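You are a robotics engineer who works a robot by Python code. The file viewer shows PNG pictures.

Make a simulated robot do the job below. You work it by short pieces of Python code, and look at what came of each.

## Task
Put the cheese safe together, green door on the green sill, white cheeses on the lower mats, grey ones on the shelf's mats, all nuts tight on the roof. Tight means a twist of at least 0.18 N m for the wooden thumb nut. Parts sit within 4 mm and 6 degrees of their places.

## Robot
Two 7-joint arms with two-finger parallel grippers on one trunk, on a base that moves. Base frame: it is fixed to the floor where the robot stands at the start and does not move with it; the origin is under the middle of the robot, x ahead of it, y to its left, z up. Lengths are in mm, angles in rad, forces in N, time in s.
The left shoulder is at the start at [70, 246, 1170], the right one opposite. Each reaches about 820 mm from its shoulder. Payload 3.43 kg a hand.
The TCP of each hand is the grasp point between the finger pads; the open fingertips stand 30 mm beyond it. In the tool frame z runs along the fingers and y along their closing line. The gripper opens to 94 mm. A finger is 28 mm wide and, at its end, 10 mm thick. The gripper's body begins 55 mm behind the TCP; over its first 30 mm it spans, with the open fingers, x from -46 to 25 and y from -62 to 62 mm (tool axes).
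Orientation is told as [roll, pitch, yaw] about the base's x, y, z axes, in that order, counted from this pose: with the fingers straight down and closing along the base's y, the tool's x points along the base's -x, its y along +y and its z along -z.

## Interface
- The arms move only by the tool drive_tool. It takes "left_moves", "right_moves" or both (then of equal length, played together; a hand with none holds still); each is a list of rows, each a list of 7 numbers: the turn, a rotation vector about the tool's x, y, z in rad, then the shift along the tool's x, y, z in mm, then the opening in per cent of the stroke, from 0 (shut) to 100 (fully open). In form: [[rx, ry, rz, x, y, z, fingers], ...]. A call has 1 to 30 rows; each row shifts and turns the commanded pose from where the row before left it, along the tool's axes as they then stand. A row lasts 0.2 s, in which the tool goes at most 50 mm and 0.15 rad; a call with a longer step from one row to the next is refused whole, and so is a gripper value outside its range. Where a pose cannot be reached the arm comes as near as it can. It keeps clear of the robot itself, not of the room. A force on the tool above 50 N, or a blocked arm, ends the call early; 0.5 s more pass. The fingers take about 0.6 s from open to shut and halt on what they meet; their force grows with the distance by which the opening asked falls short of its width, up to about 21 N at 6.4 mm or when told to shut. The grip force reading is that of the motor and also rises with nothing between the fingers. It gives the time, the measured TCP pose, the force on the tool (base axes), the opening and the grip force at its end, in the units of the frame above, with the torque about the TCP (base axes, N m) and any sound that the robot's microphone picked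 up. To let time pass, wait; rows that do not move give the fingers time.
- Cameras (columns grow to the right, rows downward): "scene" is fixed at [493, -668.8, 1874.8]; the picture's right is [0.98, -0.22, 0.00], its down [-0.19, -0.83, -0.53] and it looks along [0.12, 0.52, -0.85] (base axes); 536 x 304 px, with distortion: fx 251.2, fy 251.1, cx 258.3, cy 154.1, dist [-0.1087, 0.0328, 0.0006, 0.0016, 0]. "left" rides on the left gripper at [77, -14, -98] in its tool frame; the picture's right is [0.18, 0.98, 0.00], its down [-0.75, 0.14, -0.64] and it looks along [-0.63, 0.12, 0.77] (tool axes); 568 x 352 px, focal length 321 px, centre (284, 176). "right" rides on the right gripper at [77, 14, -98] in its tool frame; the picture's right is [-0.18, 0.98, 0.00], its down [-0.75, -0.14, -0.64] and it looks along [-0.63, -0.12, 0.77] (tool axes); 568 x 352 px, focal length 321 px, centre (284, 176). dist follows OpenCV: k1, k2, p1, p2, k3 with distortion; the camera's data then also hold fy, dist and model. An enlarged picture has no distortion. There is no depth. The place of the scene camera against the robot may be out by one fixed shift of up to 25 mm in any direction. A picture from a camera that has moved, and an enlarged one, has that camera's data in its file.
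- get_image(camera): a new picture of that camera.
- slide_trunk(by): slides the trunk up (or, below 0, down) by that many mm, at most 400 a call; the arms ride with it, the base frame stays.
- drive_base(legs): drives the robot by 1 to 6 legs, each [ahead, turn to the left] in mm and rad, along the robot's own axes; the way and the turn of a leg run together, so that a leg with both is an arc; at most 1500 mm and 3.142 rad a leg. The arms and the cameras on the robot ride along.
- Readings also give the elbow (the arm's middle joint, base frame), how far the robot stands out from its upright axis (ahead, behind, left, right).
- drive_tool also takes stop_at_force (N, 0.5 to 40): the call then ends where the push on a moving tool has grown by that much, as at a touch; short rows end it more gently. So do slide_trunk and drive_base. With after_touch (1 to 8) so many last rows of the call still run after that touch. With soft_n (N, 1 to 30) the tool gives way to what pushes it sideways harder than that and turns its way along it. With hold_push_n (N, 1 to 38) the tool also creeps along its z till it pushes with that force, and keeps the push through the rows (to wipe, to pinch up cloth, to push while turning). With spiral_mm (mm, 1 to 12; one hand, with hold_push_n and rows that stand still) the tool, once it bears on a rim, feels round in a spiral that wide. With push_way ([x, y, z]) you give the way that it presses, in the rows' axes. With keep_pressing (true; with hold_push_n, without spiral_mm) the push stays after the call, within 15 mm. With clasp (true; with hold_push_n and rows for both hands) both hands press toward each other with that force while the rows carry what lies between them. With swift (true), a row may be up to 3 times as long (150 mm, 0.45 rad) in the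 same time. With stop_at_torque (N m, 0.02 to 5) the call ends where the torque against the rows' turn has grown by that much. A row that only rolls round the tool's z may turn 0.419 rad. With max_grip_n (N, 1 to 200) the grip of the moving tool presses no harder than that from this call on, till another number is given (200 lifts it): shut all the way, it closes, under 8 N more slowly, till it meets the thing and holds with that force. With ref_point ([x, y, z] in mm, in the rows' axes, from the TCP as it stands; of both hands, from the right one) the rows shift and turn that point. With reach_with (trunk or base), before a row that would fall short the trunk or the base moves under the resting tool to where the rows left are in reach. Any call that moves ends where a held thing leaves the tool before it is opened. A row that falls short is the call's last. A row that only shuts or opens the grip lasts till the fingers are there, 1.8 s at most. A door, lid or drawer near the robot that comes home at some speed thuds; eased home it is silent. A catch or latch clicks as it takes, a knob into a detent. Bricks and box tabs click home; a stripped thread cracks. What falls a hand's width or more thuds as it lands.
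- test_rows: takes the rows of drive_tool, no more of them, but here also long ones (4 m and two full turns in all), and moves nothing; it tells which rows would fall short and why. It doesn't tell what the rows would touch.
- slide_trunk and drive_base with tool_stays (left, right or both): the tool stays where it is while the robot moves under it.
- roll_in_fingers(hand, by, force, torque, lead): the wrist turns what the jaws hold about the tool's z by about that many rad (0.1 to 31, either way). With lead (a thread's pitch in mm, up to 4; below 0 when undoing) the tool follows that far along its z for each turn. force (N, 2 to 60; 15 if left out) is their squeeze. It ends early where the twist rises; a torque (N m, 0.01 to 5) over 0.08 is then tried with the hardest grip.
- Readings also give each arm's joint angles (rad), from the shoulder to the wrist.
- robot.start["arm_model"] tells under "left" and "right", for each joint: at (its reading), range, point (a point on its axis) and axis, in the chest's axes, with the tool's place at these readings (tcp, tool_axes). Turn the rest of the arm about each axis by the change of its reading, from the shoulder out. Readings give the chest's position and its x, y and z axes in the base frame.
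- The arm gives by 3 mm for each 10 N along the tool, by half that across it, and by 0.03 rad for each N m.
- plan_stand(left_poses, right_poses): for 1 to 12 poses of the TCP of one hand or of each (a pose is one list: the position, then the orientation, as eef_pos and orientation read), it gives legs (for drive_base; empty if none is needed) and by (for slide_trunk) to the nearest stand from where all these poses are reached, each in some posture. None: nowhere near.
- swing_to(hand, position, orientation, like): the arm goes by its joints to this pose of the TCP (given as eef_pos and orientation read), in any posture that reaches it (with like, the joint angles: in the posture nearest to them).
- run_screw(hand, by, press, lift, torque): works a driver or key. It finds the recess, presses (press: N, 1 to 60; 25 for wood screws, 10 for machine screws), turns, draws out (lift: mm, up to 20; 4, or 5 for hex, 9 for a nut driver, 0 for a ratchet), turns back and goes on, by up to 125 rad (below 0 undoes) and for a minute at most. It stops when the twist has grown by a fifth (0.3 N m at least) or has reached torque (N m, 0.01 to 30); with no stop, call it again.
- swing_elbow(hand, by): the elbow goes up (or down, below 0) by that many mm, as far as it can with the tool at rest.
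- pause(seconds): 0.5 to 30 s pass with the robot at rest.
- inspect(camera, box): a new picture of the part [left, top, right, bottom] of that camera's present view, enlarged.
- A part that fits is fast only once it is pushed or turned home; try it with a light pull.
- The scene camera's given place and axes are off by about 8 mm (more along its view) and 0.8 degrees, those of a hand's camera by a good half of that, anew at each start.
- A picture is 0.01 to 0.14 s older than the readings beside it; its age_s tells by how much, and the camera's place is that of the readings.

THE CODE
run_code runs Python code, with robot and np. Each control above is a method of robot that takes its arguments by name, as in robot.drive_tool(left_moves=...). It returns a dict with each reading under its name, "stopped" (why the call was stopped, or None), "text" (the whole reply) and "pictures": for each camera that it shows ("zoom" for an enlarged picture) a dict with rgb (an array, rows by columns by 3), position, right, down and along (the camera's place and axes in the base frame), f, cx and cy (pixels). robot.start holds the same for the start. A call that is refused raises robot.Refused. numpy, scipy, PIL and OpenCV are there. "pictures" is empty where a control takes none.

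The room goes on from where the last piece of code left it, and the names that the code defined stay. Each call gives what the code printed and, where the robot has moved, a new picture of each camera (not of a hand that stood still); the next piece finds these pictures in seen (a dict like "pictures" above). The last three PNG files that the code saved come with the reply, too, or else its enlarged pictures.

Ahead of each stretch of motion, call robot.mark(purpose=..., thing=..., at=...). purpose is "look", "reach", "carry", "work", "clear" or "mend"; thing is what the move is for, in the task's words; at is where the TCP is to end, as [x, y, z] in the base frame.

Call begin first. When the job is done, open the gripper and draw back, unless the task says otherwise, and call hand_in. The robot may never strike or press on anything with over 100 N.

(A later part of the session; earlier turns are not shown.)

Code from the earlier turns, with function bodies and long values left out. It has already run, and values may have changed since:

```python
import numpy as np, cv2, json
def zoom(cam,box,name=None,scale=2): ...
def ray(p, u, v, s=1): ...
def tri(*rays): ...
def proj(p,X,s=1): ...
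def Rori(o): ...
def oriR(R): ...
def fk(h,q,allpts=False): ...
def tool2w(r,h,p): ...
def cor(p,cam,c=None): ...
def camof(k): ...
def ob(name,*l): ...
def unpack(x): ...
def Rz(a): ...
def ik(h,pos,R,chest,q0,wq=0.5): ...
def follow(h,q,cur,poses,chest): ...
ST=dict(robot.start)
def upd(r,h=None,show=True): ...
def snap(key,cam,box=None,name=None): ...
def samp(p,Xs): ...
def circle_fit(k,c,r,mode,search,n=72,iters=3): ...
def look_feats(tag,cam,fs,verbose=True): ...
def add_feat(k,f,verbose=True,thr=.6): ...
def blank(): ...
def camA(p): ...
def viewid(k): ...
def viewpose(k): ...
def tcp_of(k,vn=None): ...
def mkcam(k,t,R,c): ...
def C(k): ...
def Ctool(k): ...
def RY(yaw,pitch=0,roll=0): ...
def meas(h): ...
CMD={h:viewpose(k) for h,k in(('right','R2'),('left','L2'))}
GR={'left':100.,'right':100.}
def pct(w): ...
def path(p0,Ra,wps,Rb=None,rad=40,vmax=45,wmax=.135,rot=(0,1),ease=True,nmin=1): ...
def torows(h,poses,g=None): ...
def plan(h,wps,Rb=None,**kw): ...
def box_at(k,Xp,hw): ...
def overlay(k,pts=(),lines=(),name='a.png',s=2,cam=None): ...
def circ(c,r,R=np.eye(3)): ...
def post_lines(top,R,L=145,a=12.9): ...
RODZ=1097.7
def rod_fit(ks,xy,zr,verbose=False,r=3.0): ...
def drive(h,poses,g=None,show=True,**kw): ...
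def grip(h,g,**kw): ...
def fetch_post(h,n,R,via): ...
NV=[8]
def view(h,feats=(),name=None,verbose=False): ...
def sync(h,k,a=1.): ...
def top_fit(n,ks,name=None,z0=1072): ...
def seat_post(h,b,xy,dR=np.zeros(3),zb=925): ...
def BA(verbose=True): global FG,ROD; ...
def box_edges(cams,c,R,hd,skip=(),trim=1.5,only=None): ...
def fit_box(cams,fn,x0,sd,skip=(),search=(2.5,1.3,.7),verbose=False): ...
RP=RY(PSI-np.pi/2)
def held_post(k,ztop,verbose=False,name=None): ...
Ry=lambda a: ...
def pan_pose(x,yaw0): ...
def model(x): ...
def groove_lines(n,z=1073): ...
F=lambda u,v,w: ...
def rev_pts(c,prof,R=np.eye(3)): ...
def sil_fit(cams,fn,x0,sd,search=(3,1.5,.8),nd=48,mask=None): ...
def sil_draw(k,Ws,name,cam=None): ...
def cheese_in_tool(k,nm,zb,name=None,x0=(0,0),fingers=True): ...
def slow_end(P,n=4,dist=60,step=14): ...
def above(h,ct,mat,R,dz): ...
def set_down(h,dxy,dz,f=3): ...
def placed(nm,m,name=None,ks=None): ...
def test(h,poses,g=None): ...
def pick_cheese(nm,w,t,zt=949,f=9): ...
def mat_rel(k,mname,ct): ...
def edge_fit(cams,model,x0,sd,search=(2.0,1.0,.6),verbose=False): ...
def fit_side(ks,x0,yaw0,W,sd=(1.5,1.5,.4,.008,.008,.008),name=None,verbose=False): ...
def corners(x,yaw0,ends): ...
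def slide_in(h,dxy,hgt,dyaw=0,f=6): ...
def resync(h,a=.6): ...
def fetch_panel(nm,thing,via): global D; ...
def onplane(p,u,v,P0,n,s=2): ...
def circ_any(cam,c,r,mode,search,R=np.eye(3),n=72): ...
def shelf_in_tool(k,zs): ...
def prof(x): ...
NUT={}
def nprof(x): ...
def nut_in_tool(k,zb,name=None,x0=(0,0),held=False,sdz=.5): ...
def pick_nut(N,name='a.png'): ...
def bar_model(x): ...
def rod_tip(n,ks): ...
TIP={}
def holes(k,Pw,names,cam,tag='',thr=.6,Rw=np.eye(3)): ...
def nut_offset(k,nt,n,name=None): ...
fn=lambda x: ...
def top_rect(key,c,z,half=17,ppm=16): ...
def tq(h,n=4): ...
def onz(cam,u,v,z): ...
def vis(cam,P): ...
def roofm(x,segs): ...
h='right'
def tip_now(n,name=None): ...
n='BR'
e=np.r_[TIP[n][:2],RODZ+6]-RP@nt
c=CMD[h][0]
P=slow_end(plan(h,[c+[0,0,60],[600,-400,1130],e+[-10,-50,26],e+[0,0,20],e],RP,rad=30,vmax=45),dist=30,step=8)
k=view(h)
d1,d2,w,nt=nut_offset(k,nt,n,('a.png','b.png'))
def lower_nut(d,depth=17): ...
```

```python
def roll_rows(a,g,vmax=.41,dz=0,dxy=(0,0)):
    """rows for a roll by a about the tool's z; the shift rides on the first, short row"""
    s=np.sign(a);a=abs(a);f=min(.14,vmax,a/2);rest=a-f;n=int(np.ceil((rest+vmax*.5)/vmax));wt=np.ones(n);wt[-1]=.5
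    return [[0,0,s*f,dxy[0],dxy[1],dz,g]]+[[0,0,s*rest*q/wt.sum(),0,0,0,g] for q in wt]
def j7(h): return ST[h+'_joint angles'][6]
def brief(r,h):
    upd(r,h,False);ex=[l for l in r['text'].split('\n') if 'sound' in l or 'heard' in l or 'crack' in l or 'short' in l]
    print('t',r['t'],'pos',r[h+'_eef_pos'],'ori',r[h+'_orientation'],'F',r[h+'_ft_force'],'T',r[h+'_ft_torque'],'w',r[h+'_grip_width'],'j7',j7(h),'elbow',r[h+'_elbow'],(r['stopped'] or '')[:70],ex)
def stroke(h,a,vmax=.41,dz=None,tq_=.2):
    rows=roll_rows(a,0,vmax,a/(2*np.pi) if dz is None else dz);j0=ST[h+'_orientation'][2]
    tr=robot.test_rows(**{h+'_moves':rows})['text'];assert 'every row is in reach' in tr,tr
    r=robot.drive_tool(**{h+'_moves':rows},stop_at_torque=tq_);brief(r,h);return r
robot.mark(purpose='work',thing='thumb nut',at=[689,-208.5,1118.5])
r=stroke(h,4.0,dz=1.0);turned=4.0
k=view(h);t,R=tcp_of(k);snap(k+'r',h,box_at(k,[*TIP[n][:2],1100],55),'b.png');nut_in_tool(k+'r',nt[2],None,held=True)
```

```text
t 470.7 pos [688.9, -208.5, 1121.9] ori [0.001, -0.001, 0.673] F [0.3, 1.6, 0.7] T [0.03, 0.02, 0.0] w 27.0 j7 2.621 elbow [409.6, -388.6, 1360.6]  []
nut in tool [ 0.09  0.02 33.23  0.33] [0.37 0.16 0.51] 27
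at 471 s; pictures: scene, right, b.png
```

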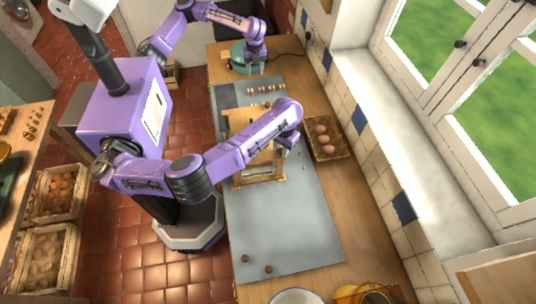

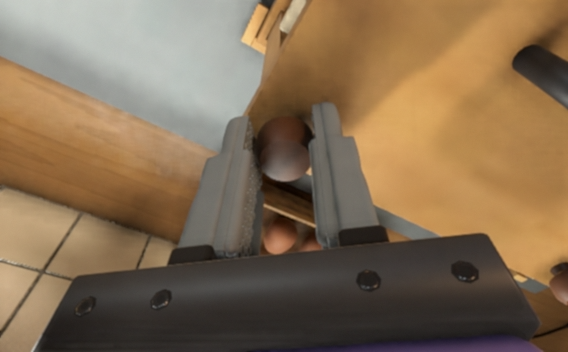

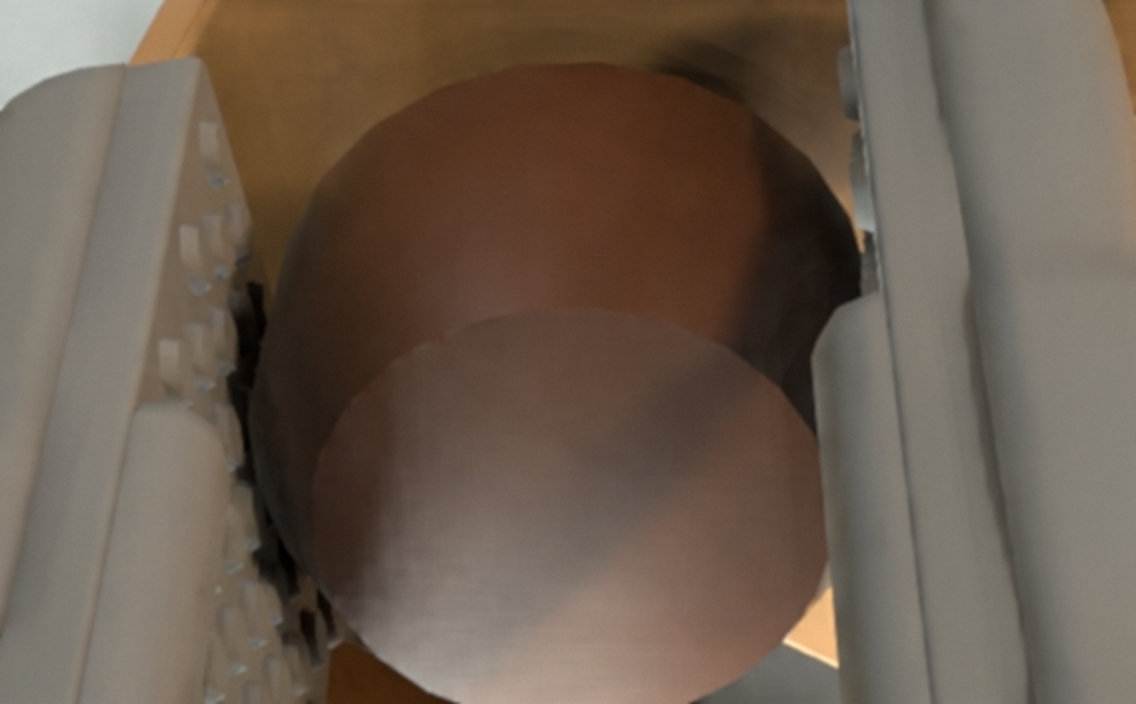

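```python
def regrip(h,back,dxy=(0,0),dz=0):
    g=pct(38);rows=[[0,0,0,0,0,0,g]]+roll_rows(-back,g,.41,dz,dxy)+[[0,0,0,0,0,0,0]]
    r=robot.drive_tool(**{h+'_moves':rows});brief(r,h)
    assert not r['stopped'] and 24<r[h+'_grip_width']<30 and np.linalg.norm(r[h+'_ft_force'])<8;return r
def run_down(h,turned,upto=25):
    while turned<upto-.5:
        regrip(h,j7(h)+2.6 if h=='right' else 2.6-j7(h));a=5.2;r=stroke(h,a)
        if r['stopped']: return turned,True
        turned+=a
        assert np.linalg.norm(r[h+'_ft_force'])<8
    return turned,False
turned,hit=run_down(h,turned);print(turned,hit)
k=view(h);t,R=tcp_of(k);snap(k+'r',h,box_at(k,[*TIP[n][:2],1100],55),'b.png');x=nut_in_tool(k+'r',nt[2],None,held=True);print(t+R@x)
```

```text
t 475.2 pos [689.4, -208.7, 1123.9] ori [0.003, -0.002, -0.382] F [0.6, -0.2, 1.2] T [0.05, -0.01, 0.02] w 26.6 j7 -2.604 elbow [409.4, -392.2, 1361.5]  []
t 478.5 pos [690.3, -209.0, 1122.2] ori [-0.001, -0.002, 0.697] F [0.4, 2.4, -1.0] T [0.04, 0.0, 0.02] w 26.4 j7 2.597 elbow [413.4, -390.4, 1358.8]  []
t 482.7 pos [691.2, -210.3, 1121.1] ori [0.002, -0.001, -0.388] F [-1.0, 0.2, 0.1] T [0.02, -0.01, 0.0] w 26.6 j7 -2.602 elbow [410.9, -390.5, 1363.4]  []
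t 486.1 pos [689.1, -207.8, 1120.7] ori [0.0, -0.003, 0.696] F [-0.4, 3.0, -0.1] T [0.03, 0.01, -0.02] w 26.6 j7 2.601 elbow [410.9, -390.7, 1357.0]  []
t 490.2 pos [688.5, -209.4, 1120.2] ori [-0.003, 0.002, -0.386] F [0.0, 0.4, -0.2] T [0.02, -0.04, 0.06] w 27.1 j7 -2.604 elbow [409.7, -390.4, 1360.2]  []
t 493.5 pos [688.8, -208.8, 1119.7] ori [0.003, 0.001, 0.696] F [-1.8, 2.4, -1.2] T [0.06, -0.04, 0.02] w 27.1 j7 2.599 elbow [409.8, -391.5, 1359.1]  []
t 497.7 pos [689.4, -209.7, 1119.6] ori [0.004, -0.001, -0.383] F [-0.5, -0.3, -0.4] T [0.0, 0.01, 0.02] w 25.9 j7 -2.599 elbow [410.6, -389.0, 1359.9]  []
t 501.0 pos [688.5, -208.0, 1117.0] ori [0.001, 0.001, 0.692] F [-2.7, 2.4, -0.1] T [0.0, -0.01, 0.02] w 25.9 j7 2.604 elbow [409.9, -389.1, 1359.7]  []
24.799999999999997 False
nut in tool [ 0.27 -0.09 33.23  0.43] [0.37 0.15 0.51] 30
[ 688.86 -208.95 1085.31]
at 501 s; pictures: scene, right, b.png
```

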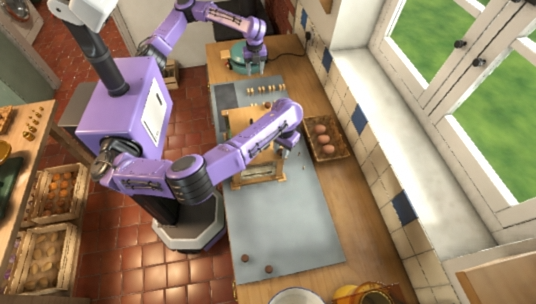

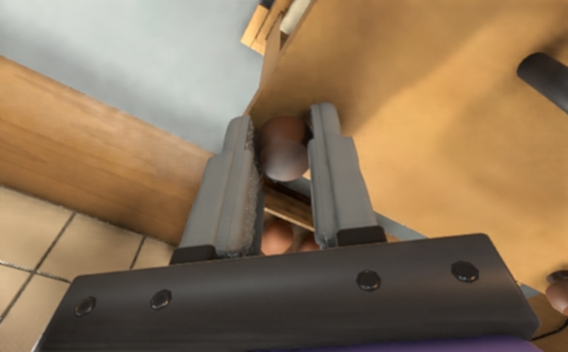

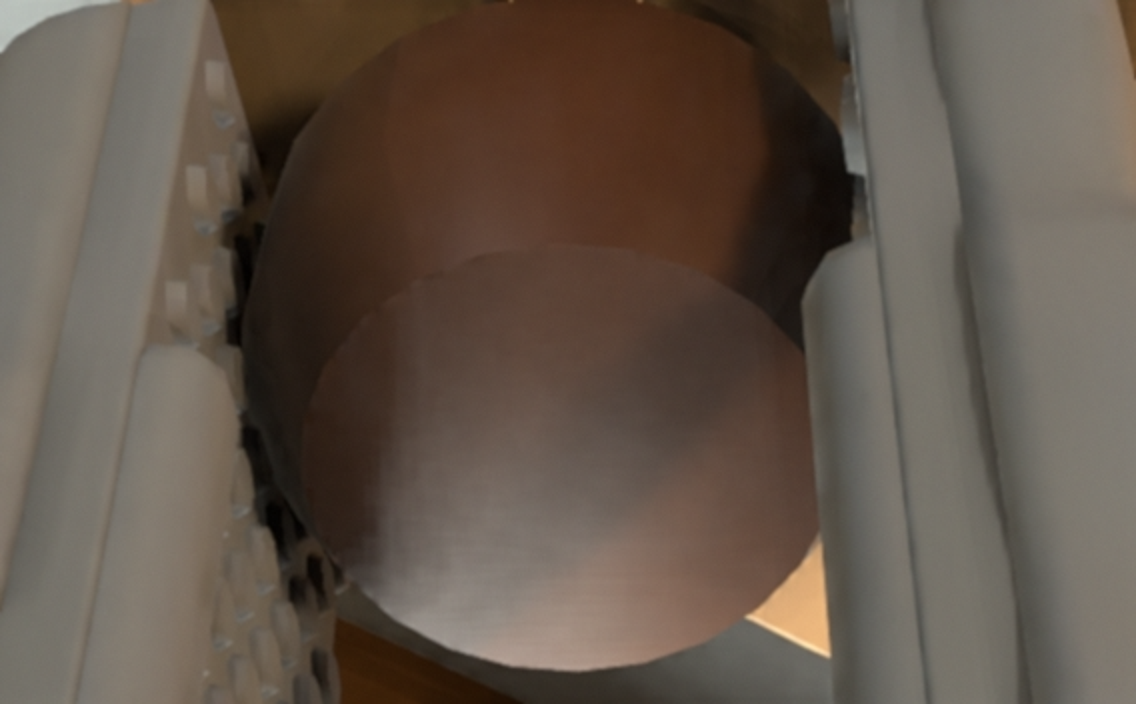

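```python
regrip(h,j7(h)+2.6);j0=j7(h);r=stroke(h,5.2,vmax=.2,dz=.6,tq_=.22);print('turned',j7(h)-j0)
k=view(h);t,R=tcp_of(k);snap(k+'r',h,box_at(k,[*TIP[n][:2],1098],55),'b.png');x=nut_in_tool(k+'r',nt[2],None,held=True);print(t+R@x)
```

```text
t 505.2 pos [690.2, -210.0, 1118.5] ori [0.003, 0.001, -0.381] F [1.2, 0.5, 0.5] T [0.0, -0.07, 0.04] w 26.8 j7 -2.602 elbow [411.7, -390.8, 1359.2]  []
t 507.8 pos [689.6, -208.3, 1117.2] ori [-0.002, -0.003, -1.766] F [-0.8, 1.3, -0.5] T [-0.01, -0.01, -0.3] w 26.1 j7 -1.218 elbow [411.3, -392.0, 1359.0] stopped in row 9 (right hand): the torque grew by the amount asked; th []
turned 1.384
nut in tool [-0.81 -0.13 33.18  0.44] [0.4  0.16 0.54] 22
[ 688.78 -210.8  1084.92]
at 508 s; pictures: scene, right, b.png
```

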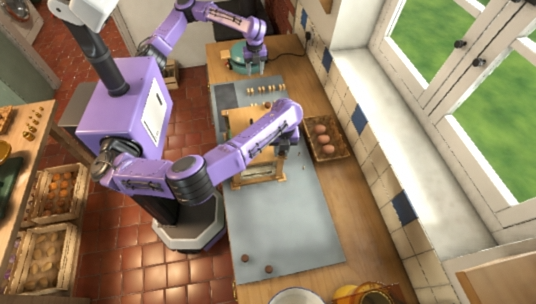

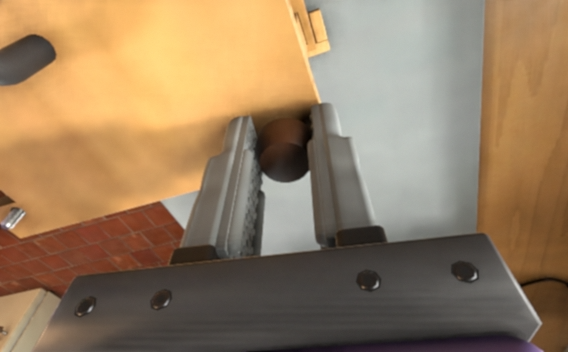

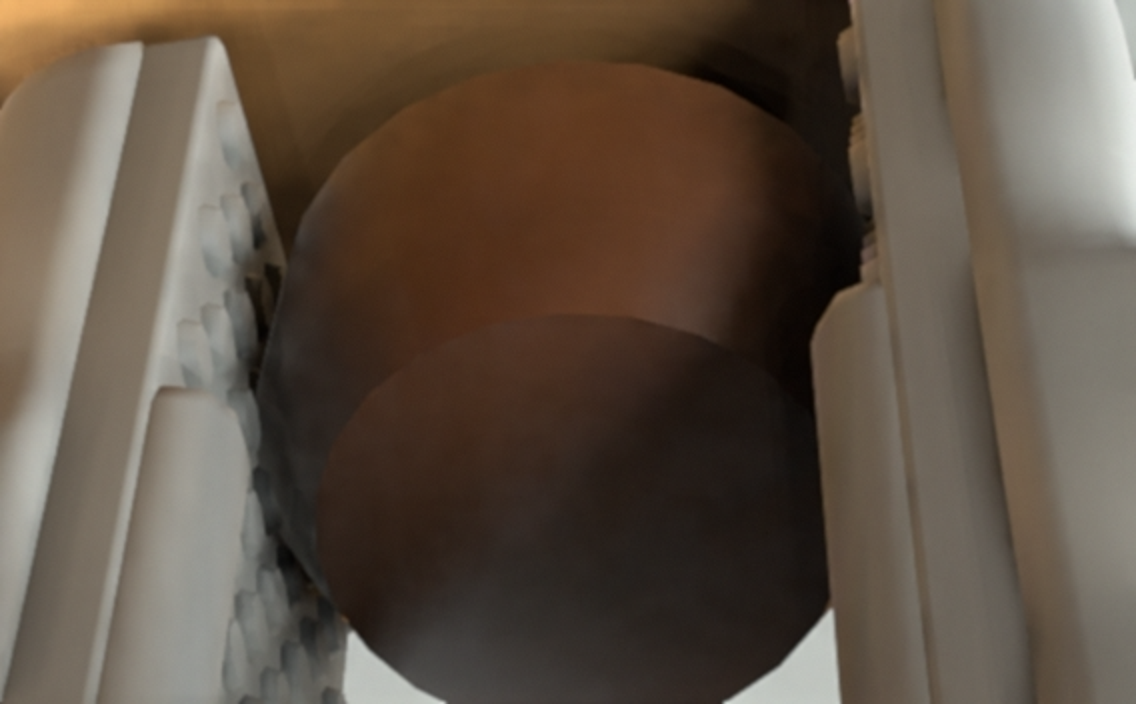

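```python
def snug(h,a=.25):
    r=robot.drive_tool(**{h+'_moves':[[0,0,a/5,0,0,0,0]]*5});brief(r,h);return r
r=snug(h)
k=view(h);snap(k+'r',h,box_at(k,[*TIP[n][:2],1098],55),'b.png')
```

```text
t 509.2 pos [689.6, -208.4, 1117.2] ori [-0.001, -0.004, -1.992] F [-0.2, -1.4, -0.7] T [-0.02, 0.0, 0.29] w 26.7 j7 -0.993 elbow [411.3, -392.0, 1359.0]  []
at 509 s; pictures: scene, right, b.png
```

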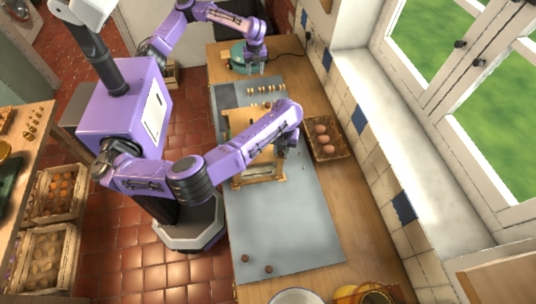

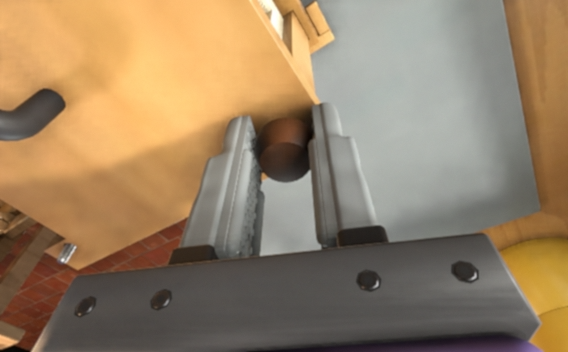

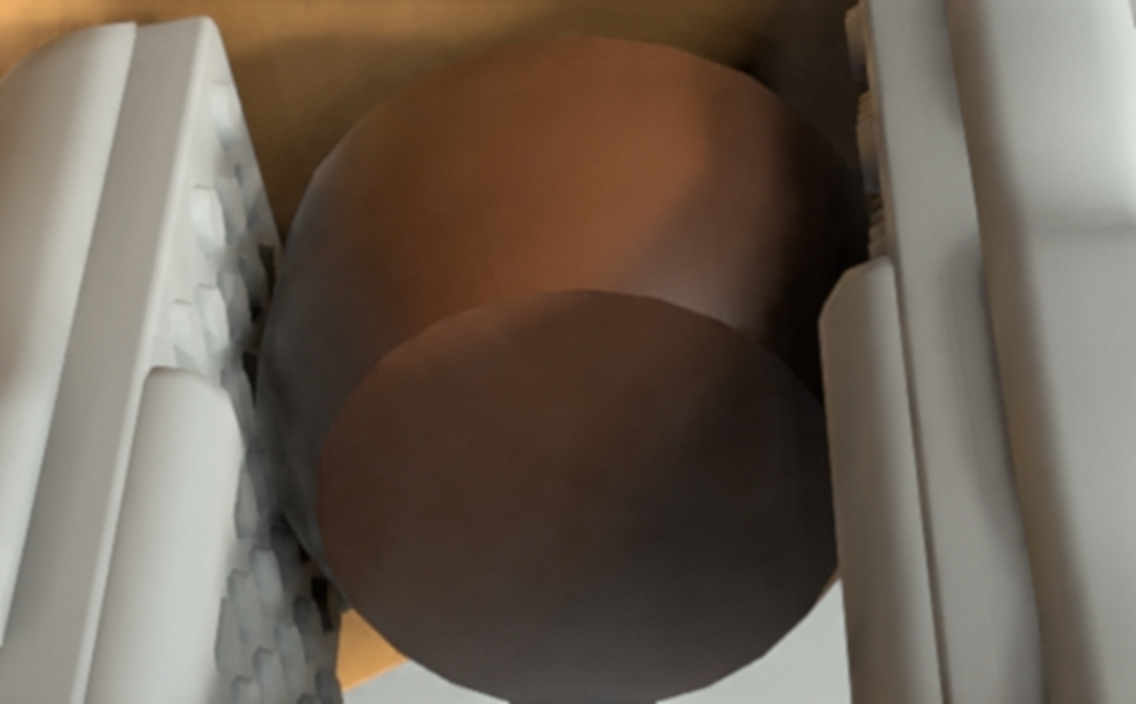

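```python
def leave_to(N):
    k=view(h);t,R=tcp_of(k);CMD[h]=(t,meas(h)[1]);GR[h]=0
    robot.mark(purpose='clear',thing='thumb nut',at=list(t+[0,0,45]))
    grip(h,pct(44),show=False);return t
t=leave_to(None)
N=NUT['1'];e=np.r_[N[:2],1005]
P=slow_end(plan(h,[t+[0,0,48],[600,-370,1150],e+[0,0,45],e],RP,rad=35,vmax=45,rot=(.15,.8)),dist=40,step=14)
test(h,P);print([np.round(p[0]).tolist() for p in P])
robot.mark(purpose='reach',thing='thumb nut',at=[*N[:2],946.5])
drive(h,P,np.interp(np.arange(len(P)),[3,8],[pct(44),pct(52)]))
nt=pick_nut(N)
snap('Sq','scene',box_at('S2',[605,-90,1090],45),'b.png')
```

```text
[[689.0, -210.0, 1142.0], [673.0, -239.0, 1163.0], [652.0, -277.0, 1159.0], [631.0, -314.0, 1156.0], [610.0, -352.0, 1151.0], [586.0, -386.0, 1138.0], [562.0, -416.0, 1117.0], [538.0, -445.0, 1095.0], [514.0, -474.0, 1074.0], [493.0, -500.0, 1047.0], [491.0, -502.0, 1034.0], [489.0, -504.0, 1022.0], [488.0, -505.0, 1013.0], [487.0, -507.0, 1005.0]]
t 513.0 stopped: None
  right eef_pos=[483.4, -504.9, 1005.0] orientation=[0.002, 0.001, -1.622] ft_force=[-0.1, 0.1, 0.2] ft_torque=[0.02, -0.01, 0.01] grip_width=51.9 grip_force=0.1 joint angles=[2.395, 1.522, 0.564, 1.951, 1.037, 1.66, -1.808]
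  >> right joints allow a turn about the tool's z of: [4.712, -1.222] | stops so far: 1
  rows 14 meas-target [-3.83  1.74  0.  ] [  0.91  -2.04 -12.81]
nut in tool [-0.36  3.61 92.23  0.08] [0.24 0.09 0.49] 72
t 515.4 stopped: None
  right eef_pos=[487.3, -506.3, 945.7] orientation=[-0.001, 0.001, -1.621] ft_force=[0.4, 0.0, 0.3] ft_torque=[-0.02, -0.01, 0.0] grip_width=27.0 grip_force=21.1 joint angles=[2.231, 1.407, 0.518, 1.883, 1.157, 1.374, -1.684]
  >> right joints allow a turn about the tool's z of: [4.712, -1.396] | stops so far: 1
  rows 1 meas-target [-3.7   0.71 -0.74] [  1.04   0.95 -11.81]
nut in tool [ 0.45  0.1  33.36  0.09] [0.32 0.22 0.49] 17
at 515 s; pictures: scene, right, a.png, b.png
```

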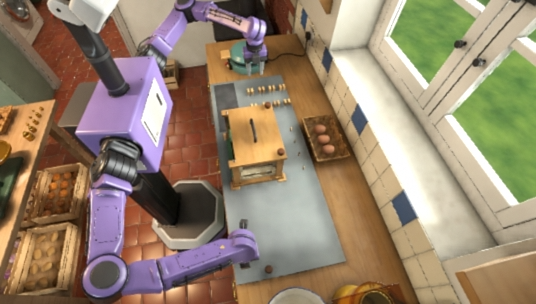

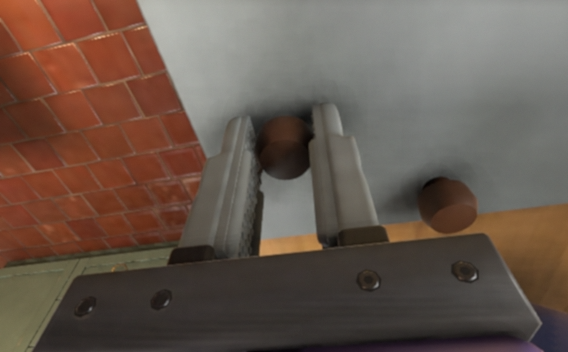

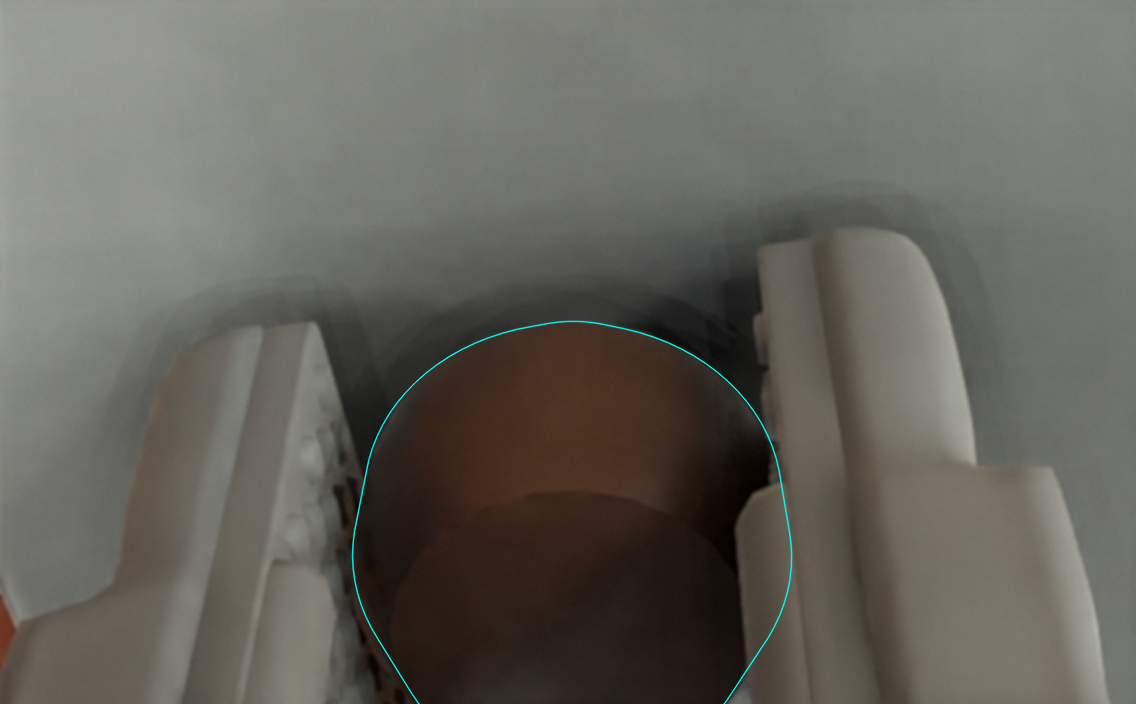

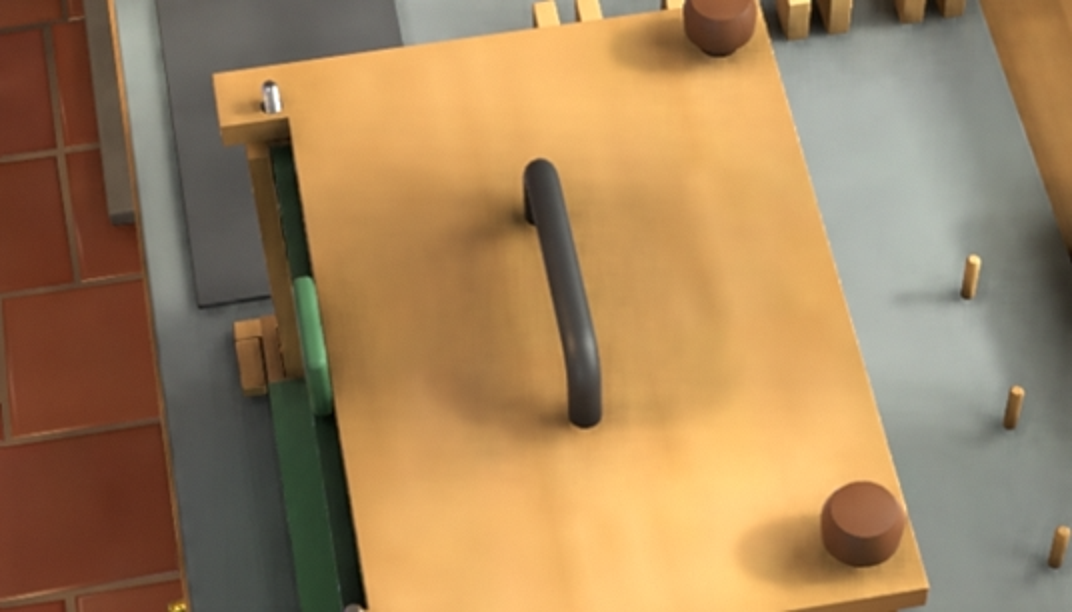

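```python
resync(h,1.)
n='FR';TIP[n]=np.r_[tip_now(n),RODZ];e=np.r_[TIP[n][:2],RODZ+6]-RP@nt
c=CMD[h][0]
P=slow_end(plan(h,[c+[0,0,60],[500,-385,1130],e+[-4,-50,26],e+[0,0,20],e],RP,rad=30,vmax=45),dist=30,step=8)
test(h,P);print([np.round(p[0]).tolist() for p in P])
robot.mark(purpose='carry',thing='thumb nut',at=list(e))
drive(h,P)
k=view(h);d1,d2,w,nt=nut_offset(k,nt,n,('a.png','b.png'))
```

```text
FR tip [ 518.98 -202.65] shift [-0.36 -0.4 ] [0.11 0.11] 35
[[487.0, -506.0, 969.0], [488.0, -499.0, 1008.0], [491.0, -474.0, 1039.0], [494.0, -445.0, 1068.0], [497.0, -417.0, 1097.0], [500.0, -387.0, 1124.0], [504.0, -349.0, 1139.0], [508.0, -310.0, 1149.0], [513.0, -271.0, 1158.0], [517.0, -231.0, 1160.0], [517.0, -223.0, 1154.0], [518.0, -217.0, 1149.0], [518.0, -211.0, 1144.0], [519.0, -207.0, 1140.0], [519.0, -203.0, 1137.0]]
t 519.0 stopped: None
  right eef_pos=[518.2, -200.8, 1137.2] orientation=[-0.003, 0.001, -1.604] ft_force=[0.3, -1.0, -0.8] ft_torque=[-0.02, 0.01, 0.01] grip_width=27.0 grip_force=20.7 joint angles=[2.271, 0.749, 1.089, 2.136, 1.536, 1.606, -1.004]
  >> right joints allow a turn about the tool's z of: [4.014, -1.92] | stops so far: 1
  rows 15 meas-target [-0.66  2.3   0.14] [1.11 2.96 5.2 ]
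nut in tool [ 0.34  0.13 33.36  0.06] [0.32 0.21 0.49] 18
hand camera: rod [ 519.15 -202.68] nut [ 518.4  -200.99 1104.69] rod-nut [ 0.75 -1.69]
scene: nut [ 517.82 -202.97 1104.63] [0.26 0.34 0.51] 17 rod-nut [1.17 0.32]
at 519 s; pictures: scene, right, a.png, b.png
```

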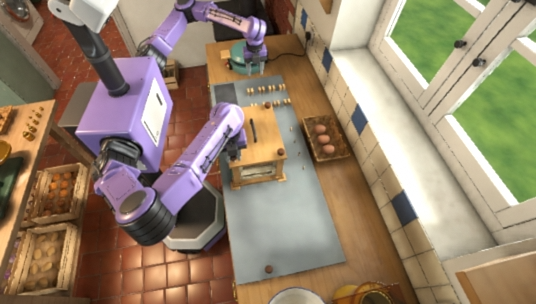

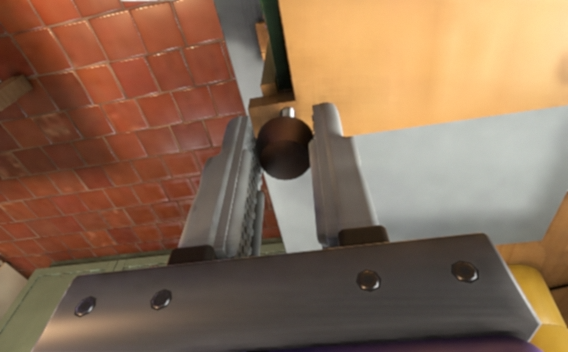

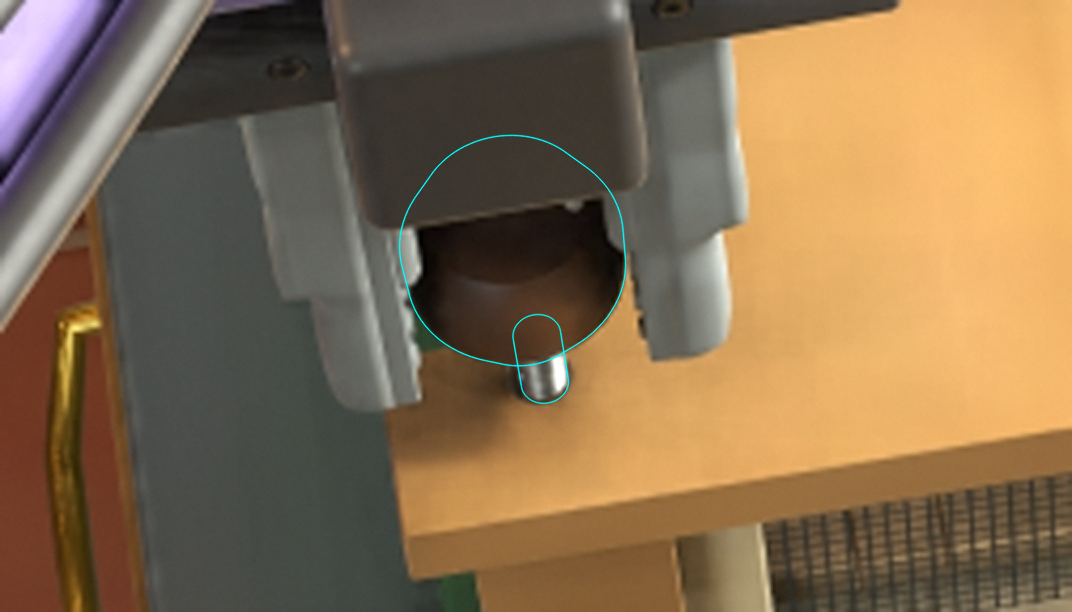

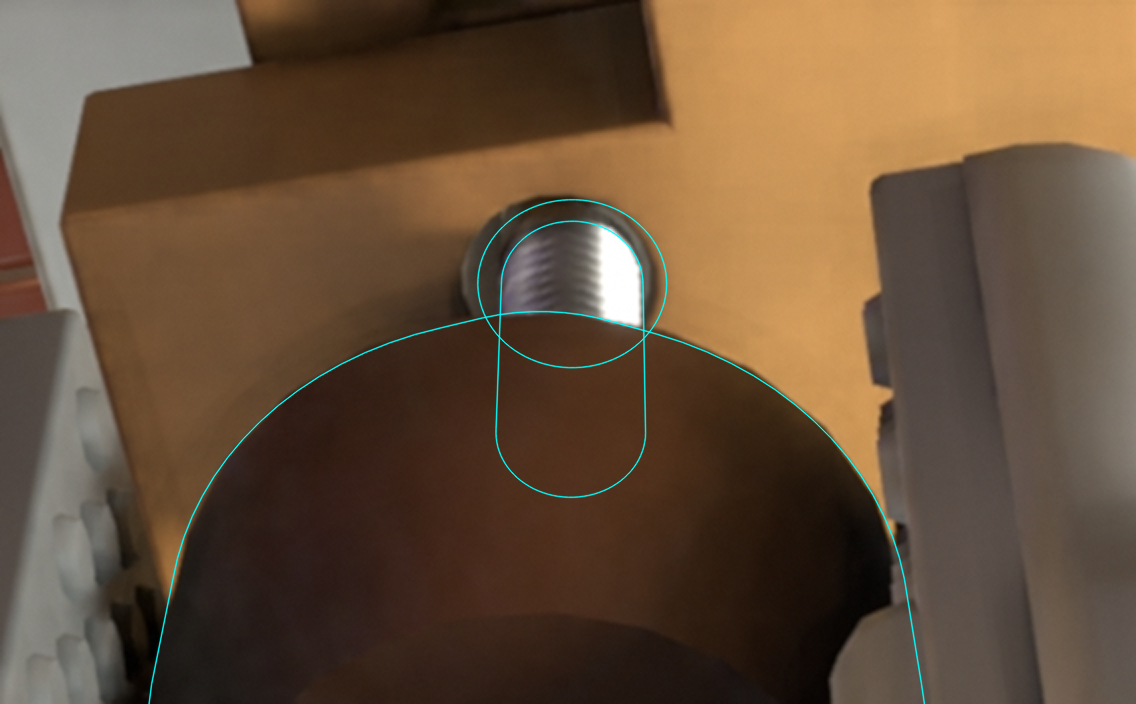

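```python
r=lower_nut([.95,-.75],depth=18)
```

```text
t 520.9 stopped: stopped in row 7 (right hand): the force on the tool changed by as much as was asked; the commanded pose now lies on the row's line, as far along as the tool got
  right eef_pos=[519.4, -202.4, 1123.6] orientation=[-0.003, 0.001, -1.602] ft_force=[-0.5, 0.2, 0.1] ft_torque=[0.02, 0.0, -0.03] grip_width=27.0 grip_force=21.3 joint angles=[2.246, 0.745, 1.075, 2.142, 1.518, 1.576, -0.984]
  >> right joints allow a turn about the tool's z of: [4.014, -1.92] | stops so far: 1 | stopped in row 7 (right hand): the force on the tool changed by as much as was asked; the commanded pose now lies on the row's line, as far along as the tool got
  rows 7 meas-target [-0.41  1.45  4.04] [1.1  2.96 7.2 ]
nut bottom z 1090.2420947835556
at 521 s; pictures: scene, right
```

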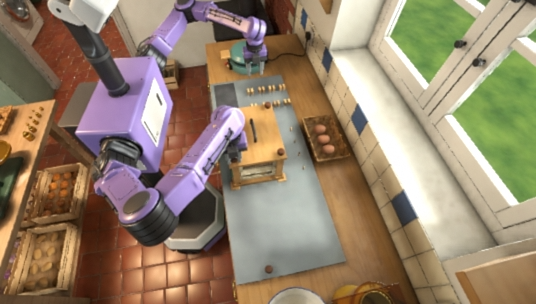

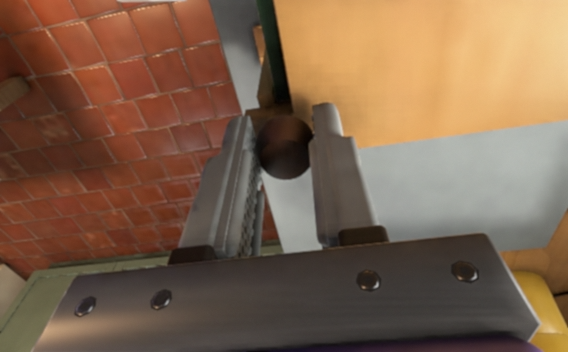

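```python
robot.mark(purpose='work',thing='thumb nut',at=[*TIP[n][:2],1118.5])
assert 'every row is in reach' in robot.test_rows(right_moves=roll_rows(-1.6,0))['text']
a=2.6-j7(h);r=stroke(h,a,dz=1.0);assert not r['stopped'];turned=a
turned,hit=run_down(h,turned,24);print(turned,hit)
if not hit:
    regrip(h,j7(h)+2.6);j0=j7(h);r=stroke(h,5.2,vmax=.2,dz=.5,tq_=.22);print('turned',turned+j7(h)-j0)
k=view(h);t,R=tcp_of(k);snap(k+'r',h,box_at(k,[*TIP[n][:2],1098],55),'b.png');x=nut_in_tool(k+'r',nt[2],None,held=True);print(t+R@x)
```

```text
t 523.4 pos [519.2, -202.6, 1123.1] ori [-0.002, 0.0, 1.098] F [-0.4, -0.6, 0.2] T [0.0, -0.02, 0.04] w 27.0 j7 2.597 elbow [325.6, -470.8, 1375.2]  []
t 527.5 pos [519.8, -203.4, 1123.0] ori [-0.003, -0.001, 0.009] F [-0.3, 1.9, 1.0] T [0.06, -0.02, -0.02] w 26.5 j7 -2.592 elbow [322.7, -466.9, 1391.8]  []
t 531.4 pos [520.2, -203.2, 1123.2] ori [0.002, 0.002, 1.088] F [-0.6, -0.6, 0.1] T [0.02, 0.04, 0.0] w 26.5 j7 2.604 elbow [330.8, -470.9, 1371.2]  []
t 536.1 pos [519.7, -203.0, 1123.3] ori [-0.003, -0.002, 0.012] F [0.3, -0.7, 2.5] T [0.03, 0.02, 0.04] w 26.6 j7 -2.595 elbow [324.1, -464.1, 1387.6]  []
t 539.4 pos [519.9, -202.5, 1122.8] ori [0.002, 0.003, 1.092] F [-0.5, -1.0, 2.6] T [-0.02, 0.01, 0.01] w 26.6 j7 2.597 elbow [331.1, -473.3, 1372.4]  []
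t 543.6 pos [519.1, -202.8, 1121.5] ori [0.001, 0.0, 0.012] F [-0.5, 0.3, 0.5] T [0.02, -0.04, 0.02] w 26.7 j7 -2.597 elbow [327.3, -465.3, 1388.0]  []
t 546.9 pos [519.8, -203.3, 1120.1] ori [0.005, -0.001, 1.097] F [-0.3, 0.2, -0.4] T [-0.01, 0.01, 0.05] w 26.7 j7 2.594 elbow [327.5, -471.8, 1369.5]  []
t 551.0 pos [519.6, -203.6, 1120.6] ori [0.003, 0.0, 0.003] F [-0.3, -0.4, -0.9] T [0.01, 0.01, 0.05] w 26.1 j7 -2.59 elbow [321.3, -466.9, 1386.0]  []
t 554.4 pos [519.7, -203.6, 1119.7] ori [0.001, 0.003, 1.088] F [-1.4, 0.4, 0.9] T [-0.05, -0.04, 0.01] w 26.1 j7 2.604 elbow [330.5, -471.5, 1370.4]  []
24.384 False
t 558.5 pos [519.6, -203.1, 1119.6] ori [0.002, -0.004, 0.008] F [1.3, -0.1, 0.7] T [0.05, -0.05, 0.03] w 26.8 j7 -2.587 elbow [323.1, -466.9, 1387.4]  []
t 562.0 pos [519.4, -203.1, 1119.9] ori [-0.003, -0.003, -1.621] F [0.1, -0.2, 0.4] T [0.04, -0.08, -0.17] w 26.2 j7 -0.96 elbow [327.5, -465.6, 1385.8] stopped in row 10 (right hand): the torque grew by the amount asked; t []
turned 26.011
nut in tool [-0.29  0.11 33.27  0.22] [0.35 0.16 0.49] 23
[ 520.04 -203.35 1087.28]
at 562 s; pictures: scene, right, b.png
```

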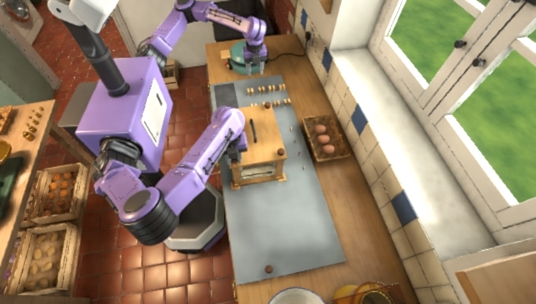

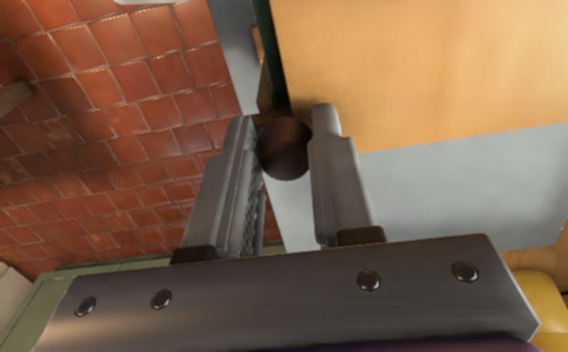

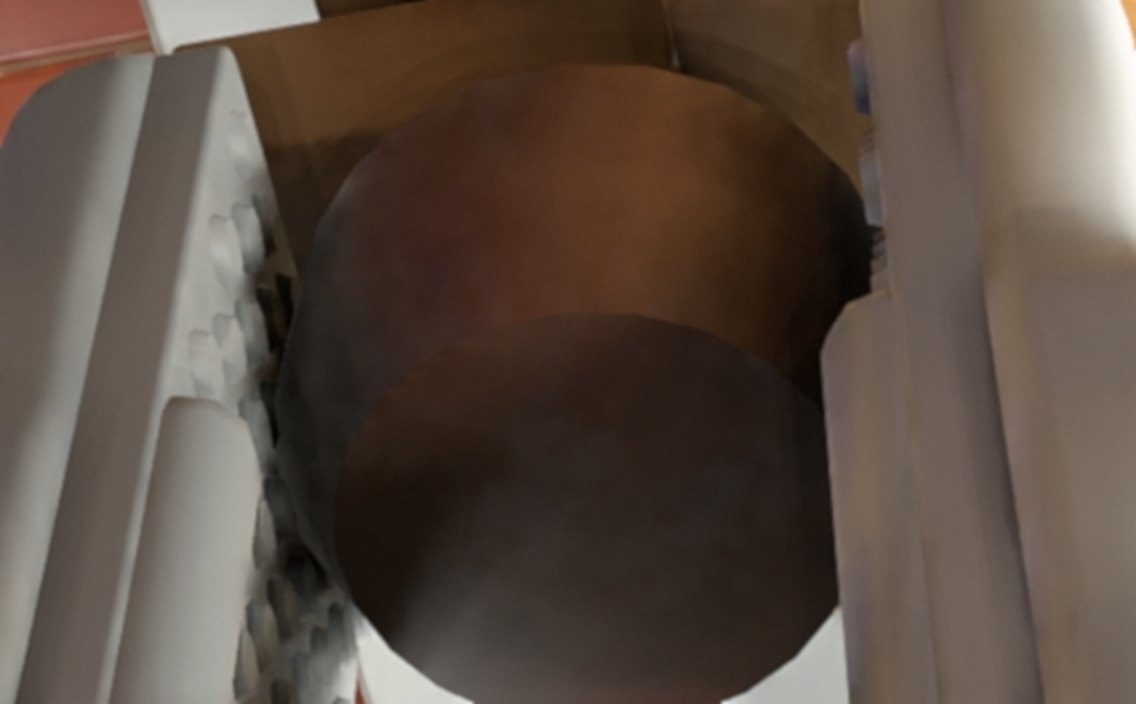

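```python
r=snug(h)
```

```text
t 563.3 pos [519.7, -202.6, 1119.9] ori [-0.002, -0.002, -1.854] F [0.0, -0.3, -0.2] T [0.04, 0.03, 0.38] w 26.6 j7 -0.728 elbow [325.9, -465.1, 1387.2]  []
at 563 s; pictures: scene, right
```

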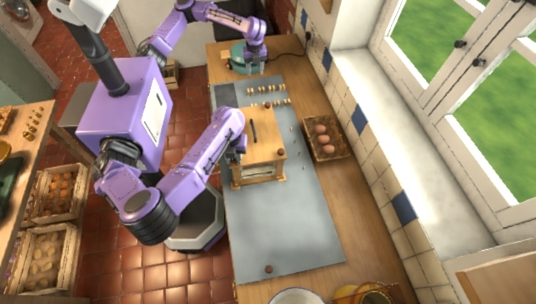

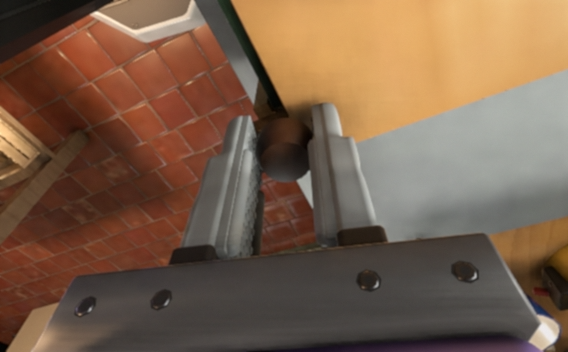

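```python
t=leave_to(None);k=view(h);t,R=tcp_of(k);CMD[h]=(t,meas(h)[1])
N=NUT['3'];e=np.r_[N[:2],1005]
P=slow_end(plan(h,[t+[0,0,48],[535,-380,1150],e+[0,0,50],e],RP,rad=35,vmax=45,rot=(.15,.8)),dist=40,step=14)
test(h,P);print([np.round(p[0]).tolist() for p in P])
robot.mark(purpose='reach',thing='thumb nut',at=[*N[:2],946.5])
drive(h,P,np.interp(np.arange(len(P)),[3,8],[pct(44),pct(52)]))
resync(h,1.)
snap('Sq','scene',box_at('S2',[580,-590,950],40),'b.png')
```

```text
[[520.0, -204.0, 1143.0], [523.0, -237.0, 1164.0], [526.0, -281.0, 1160.0], [530.0, -324.0, 1156.0], [534.0, -367.0, 1150.0], [539.0, -408.0, 1135.0], [544.0, -446.0, 1115.0], [550.0, -484.0, 1095.0], [555.0, -523.0, 1075.0], [559.0, -555.0, 1048.0], [560.0, -557.0, 1035.0], [560.0, -559.0, 1022.0], [560.0, -560.0, 1013.0], [560.0, -561.0, 1005.0]]
t 567.3 stopped: None
  right eef_pos=[558.9, -560.2, 1006.1] orientation=[0.002, -0.002, -1.61] ft_force=[-1.1, 0.0, 0.5] ft_torque=[0.02, -0.01, 0.01] grip_width=52.2 grip_force=0.0 joint angles=[2.152, 1.171, 0.658, 1.525, 1.4, 1.443, -1.937]
  >> right joints allow a turn about the tool's z of: [4.887, -1.047] | stops so far: 1
  rows 14 meas-target [-1.39  1.22  1.1 ] [-2.08 -1.92 -0.8 ]
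at 567 s; pictures: scene, right, b.png
```

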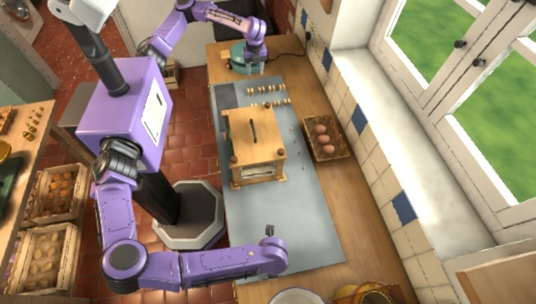

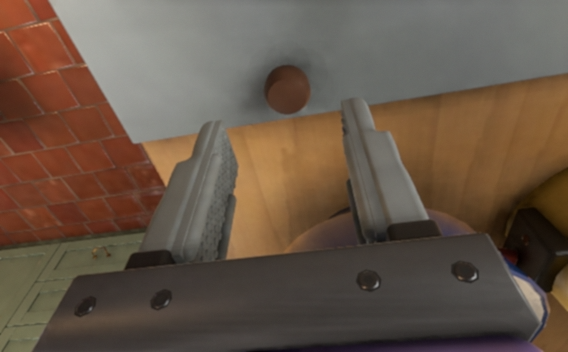

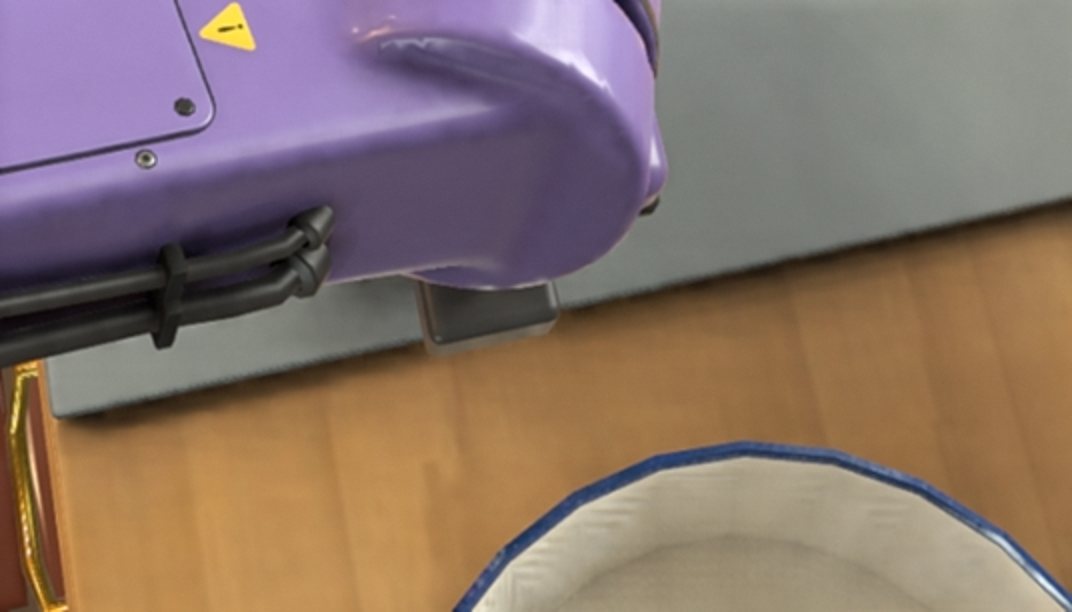

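```python
nt=pick_nut(N,None)
n='FL';TIP[n]=np.r_[tip_now(n),RODZ];e=np.r_[TIP[n][:2],RODZ+6]-RP@nt
c=CMD[h][0]
P=slow_end(plan(h,[c+[0,0,60],[540,-370,1165],[530,-150,1175],e+[0,-50,28],e+[0,0,20],e],RP,rad=35,vmax=45),dist=30,step=8)
test(h,P);print([np.round(p[0]).tolist() for p in P])
robot.mark(purpose='carry',thing='thumb nut',at=list(e))
drive(h,P)
k=view(h);d1,d2,w,nt=nut_offset(k,nt,n,('a.png','b.png'))
```

```text
nut in tool [-0.81  0.34 94.1   0.27] [0.25 0.1  0.51] 71
t 569.7 stopped: None
  right eef_pos=[560.2, -561.4, 946.7] orientation=[0.0, -0.002, -1.61] ft_force=[0.3, -0.6, -0.4] ft_torque=[0.0, -0.01, 0.0] grip_width=27.3 grip_force=21.3 joint angles=[1.977, 1.124, 0.681, 1.464, 1.468, 1.274, -1.888]
  >> right joints allow a turn about the tool's z of: [4.887, -1.047] | stops so far: 1
  rows 1 meas-target [0.28 0.09 0.2 ] [0.33 2.8  0.61]
nut in tool [ 0.53  0.1  33.96  0.07] [0.33 0.2  0.49] 18
FL tip [527.87  26.02] shift [ 0.13 -1.24] [0.11 0.15] 32
[[560.0, -561.0, 970.0], [559.0, -550.0, 1011.0], [556.0, -520.0, 1041.0], [552.0, -487.0, 1068.0], [549.0, -454.0, 1096.0], [545.0, -421.0, 1123.0], [542.0, -387.0, 1150.0], [539.0, -347.0, 1165.0], [537.0, -305.0, 1168.0], [535.0, -262.0, 1170.0], [533.0, -219.0, 1172.0], [531.0, -176.0, 1174.0], [530.0, -133.0, 1173.0], [529.0, -90.0, 1171.0], [528.0, -47.0, 1167.0], [528.0, -4.0, 1162.0], [528.0, 4.0, 1156.0], [528.0, 9.0, 1151.0], [528.0, 15.0, 1147.0], [528.0, 19.0, 1143.0], [528.0, 22.0, 1140.0], [528.0, 25.0, 1138.0]]
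t 574.6 stopped: None
  right eef_pos=[529.0, 25.5, 1137.0] orientation=[0.0, -0.002, -1.61] ft_force=[-0.3, 0.3, 0.3] ft_torque=[0.0, -0.01, 0.01] grip_width=27.3 grip_force=21.0 joint angles=[2.135, 0.026, 1.318, 1.705, 1.663, 1.55, -0.66]
  >> right joints allow a turn about the tool's z of: [3.665, -2.269] | stops so far: 1
  rows 22 meas-target [ 1.25  0.01 -0.66] [-2.    0.08 -0.81]
nut in tool [ 0.44  0.12 33.96  0.05] [0.32 0.2  0.49] 18
hand camera: rod [529.05  26.1 ] nut [ 529.1    25.68 1103.38] rod-nut [-0.05  0.42]
scene: nut [ 527.87   26.22 1103.53] [0.15 0.49 0.52] 38 rod-nut [-0.   -0.21]
at 575 s; pictures: scene, right, a.png, b.png
```

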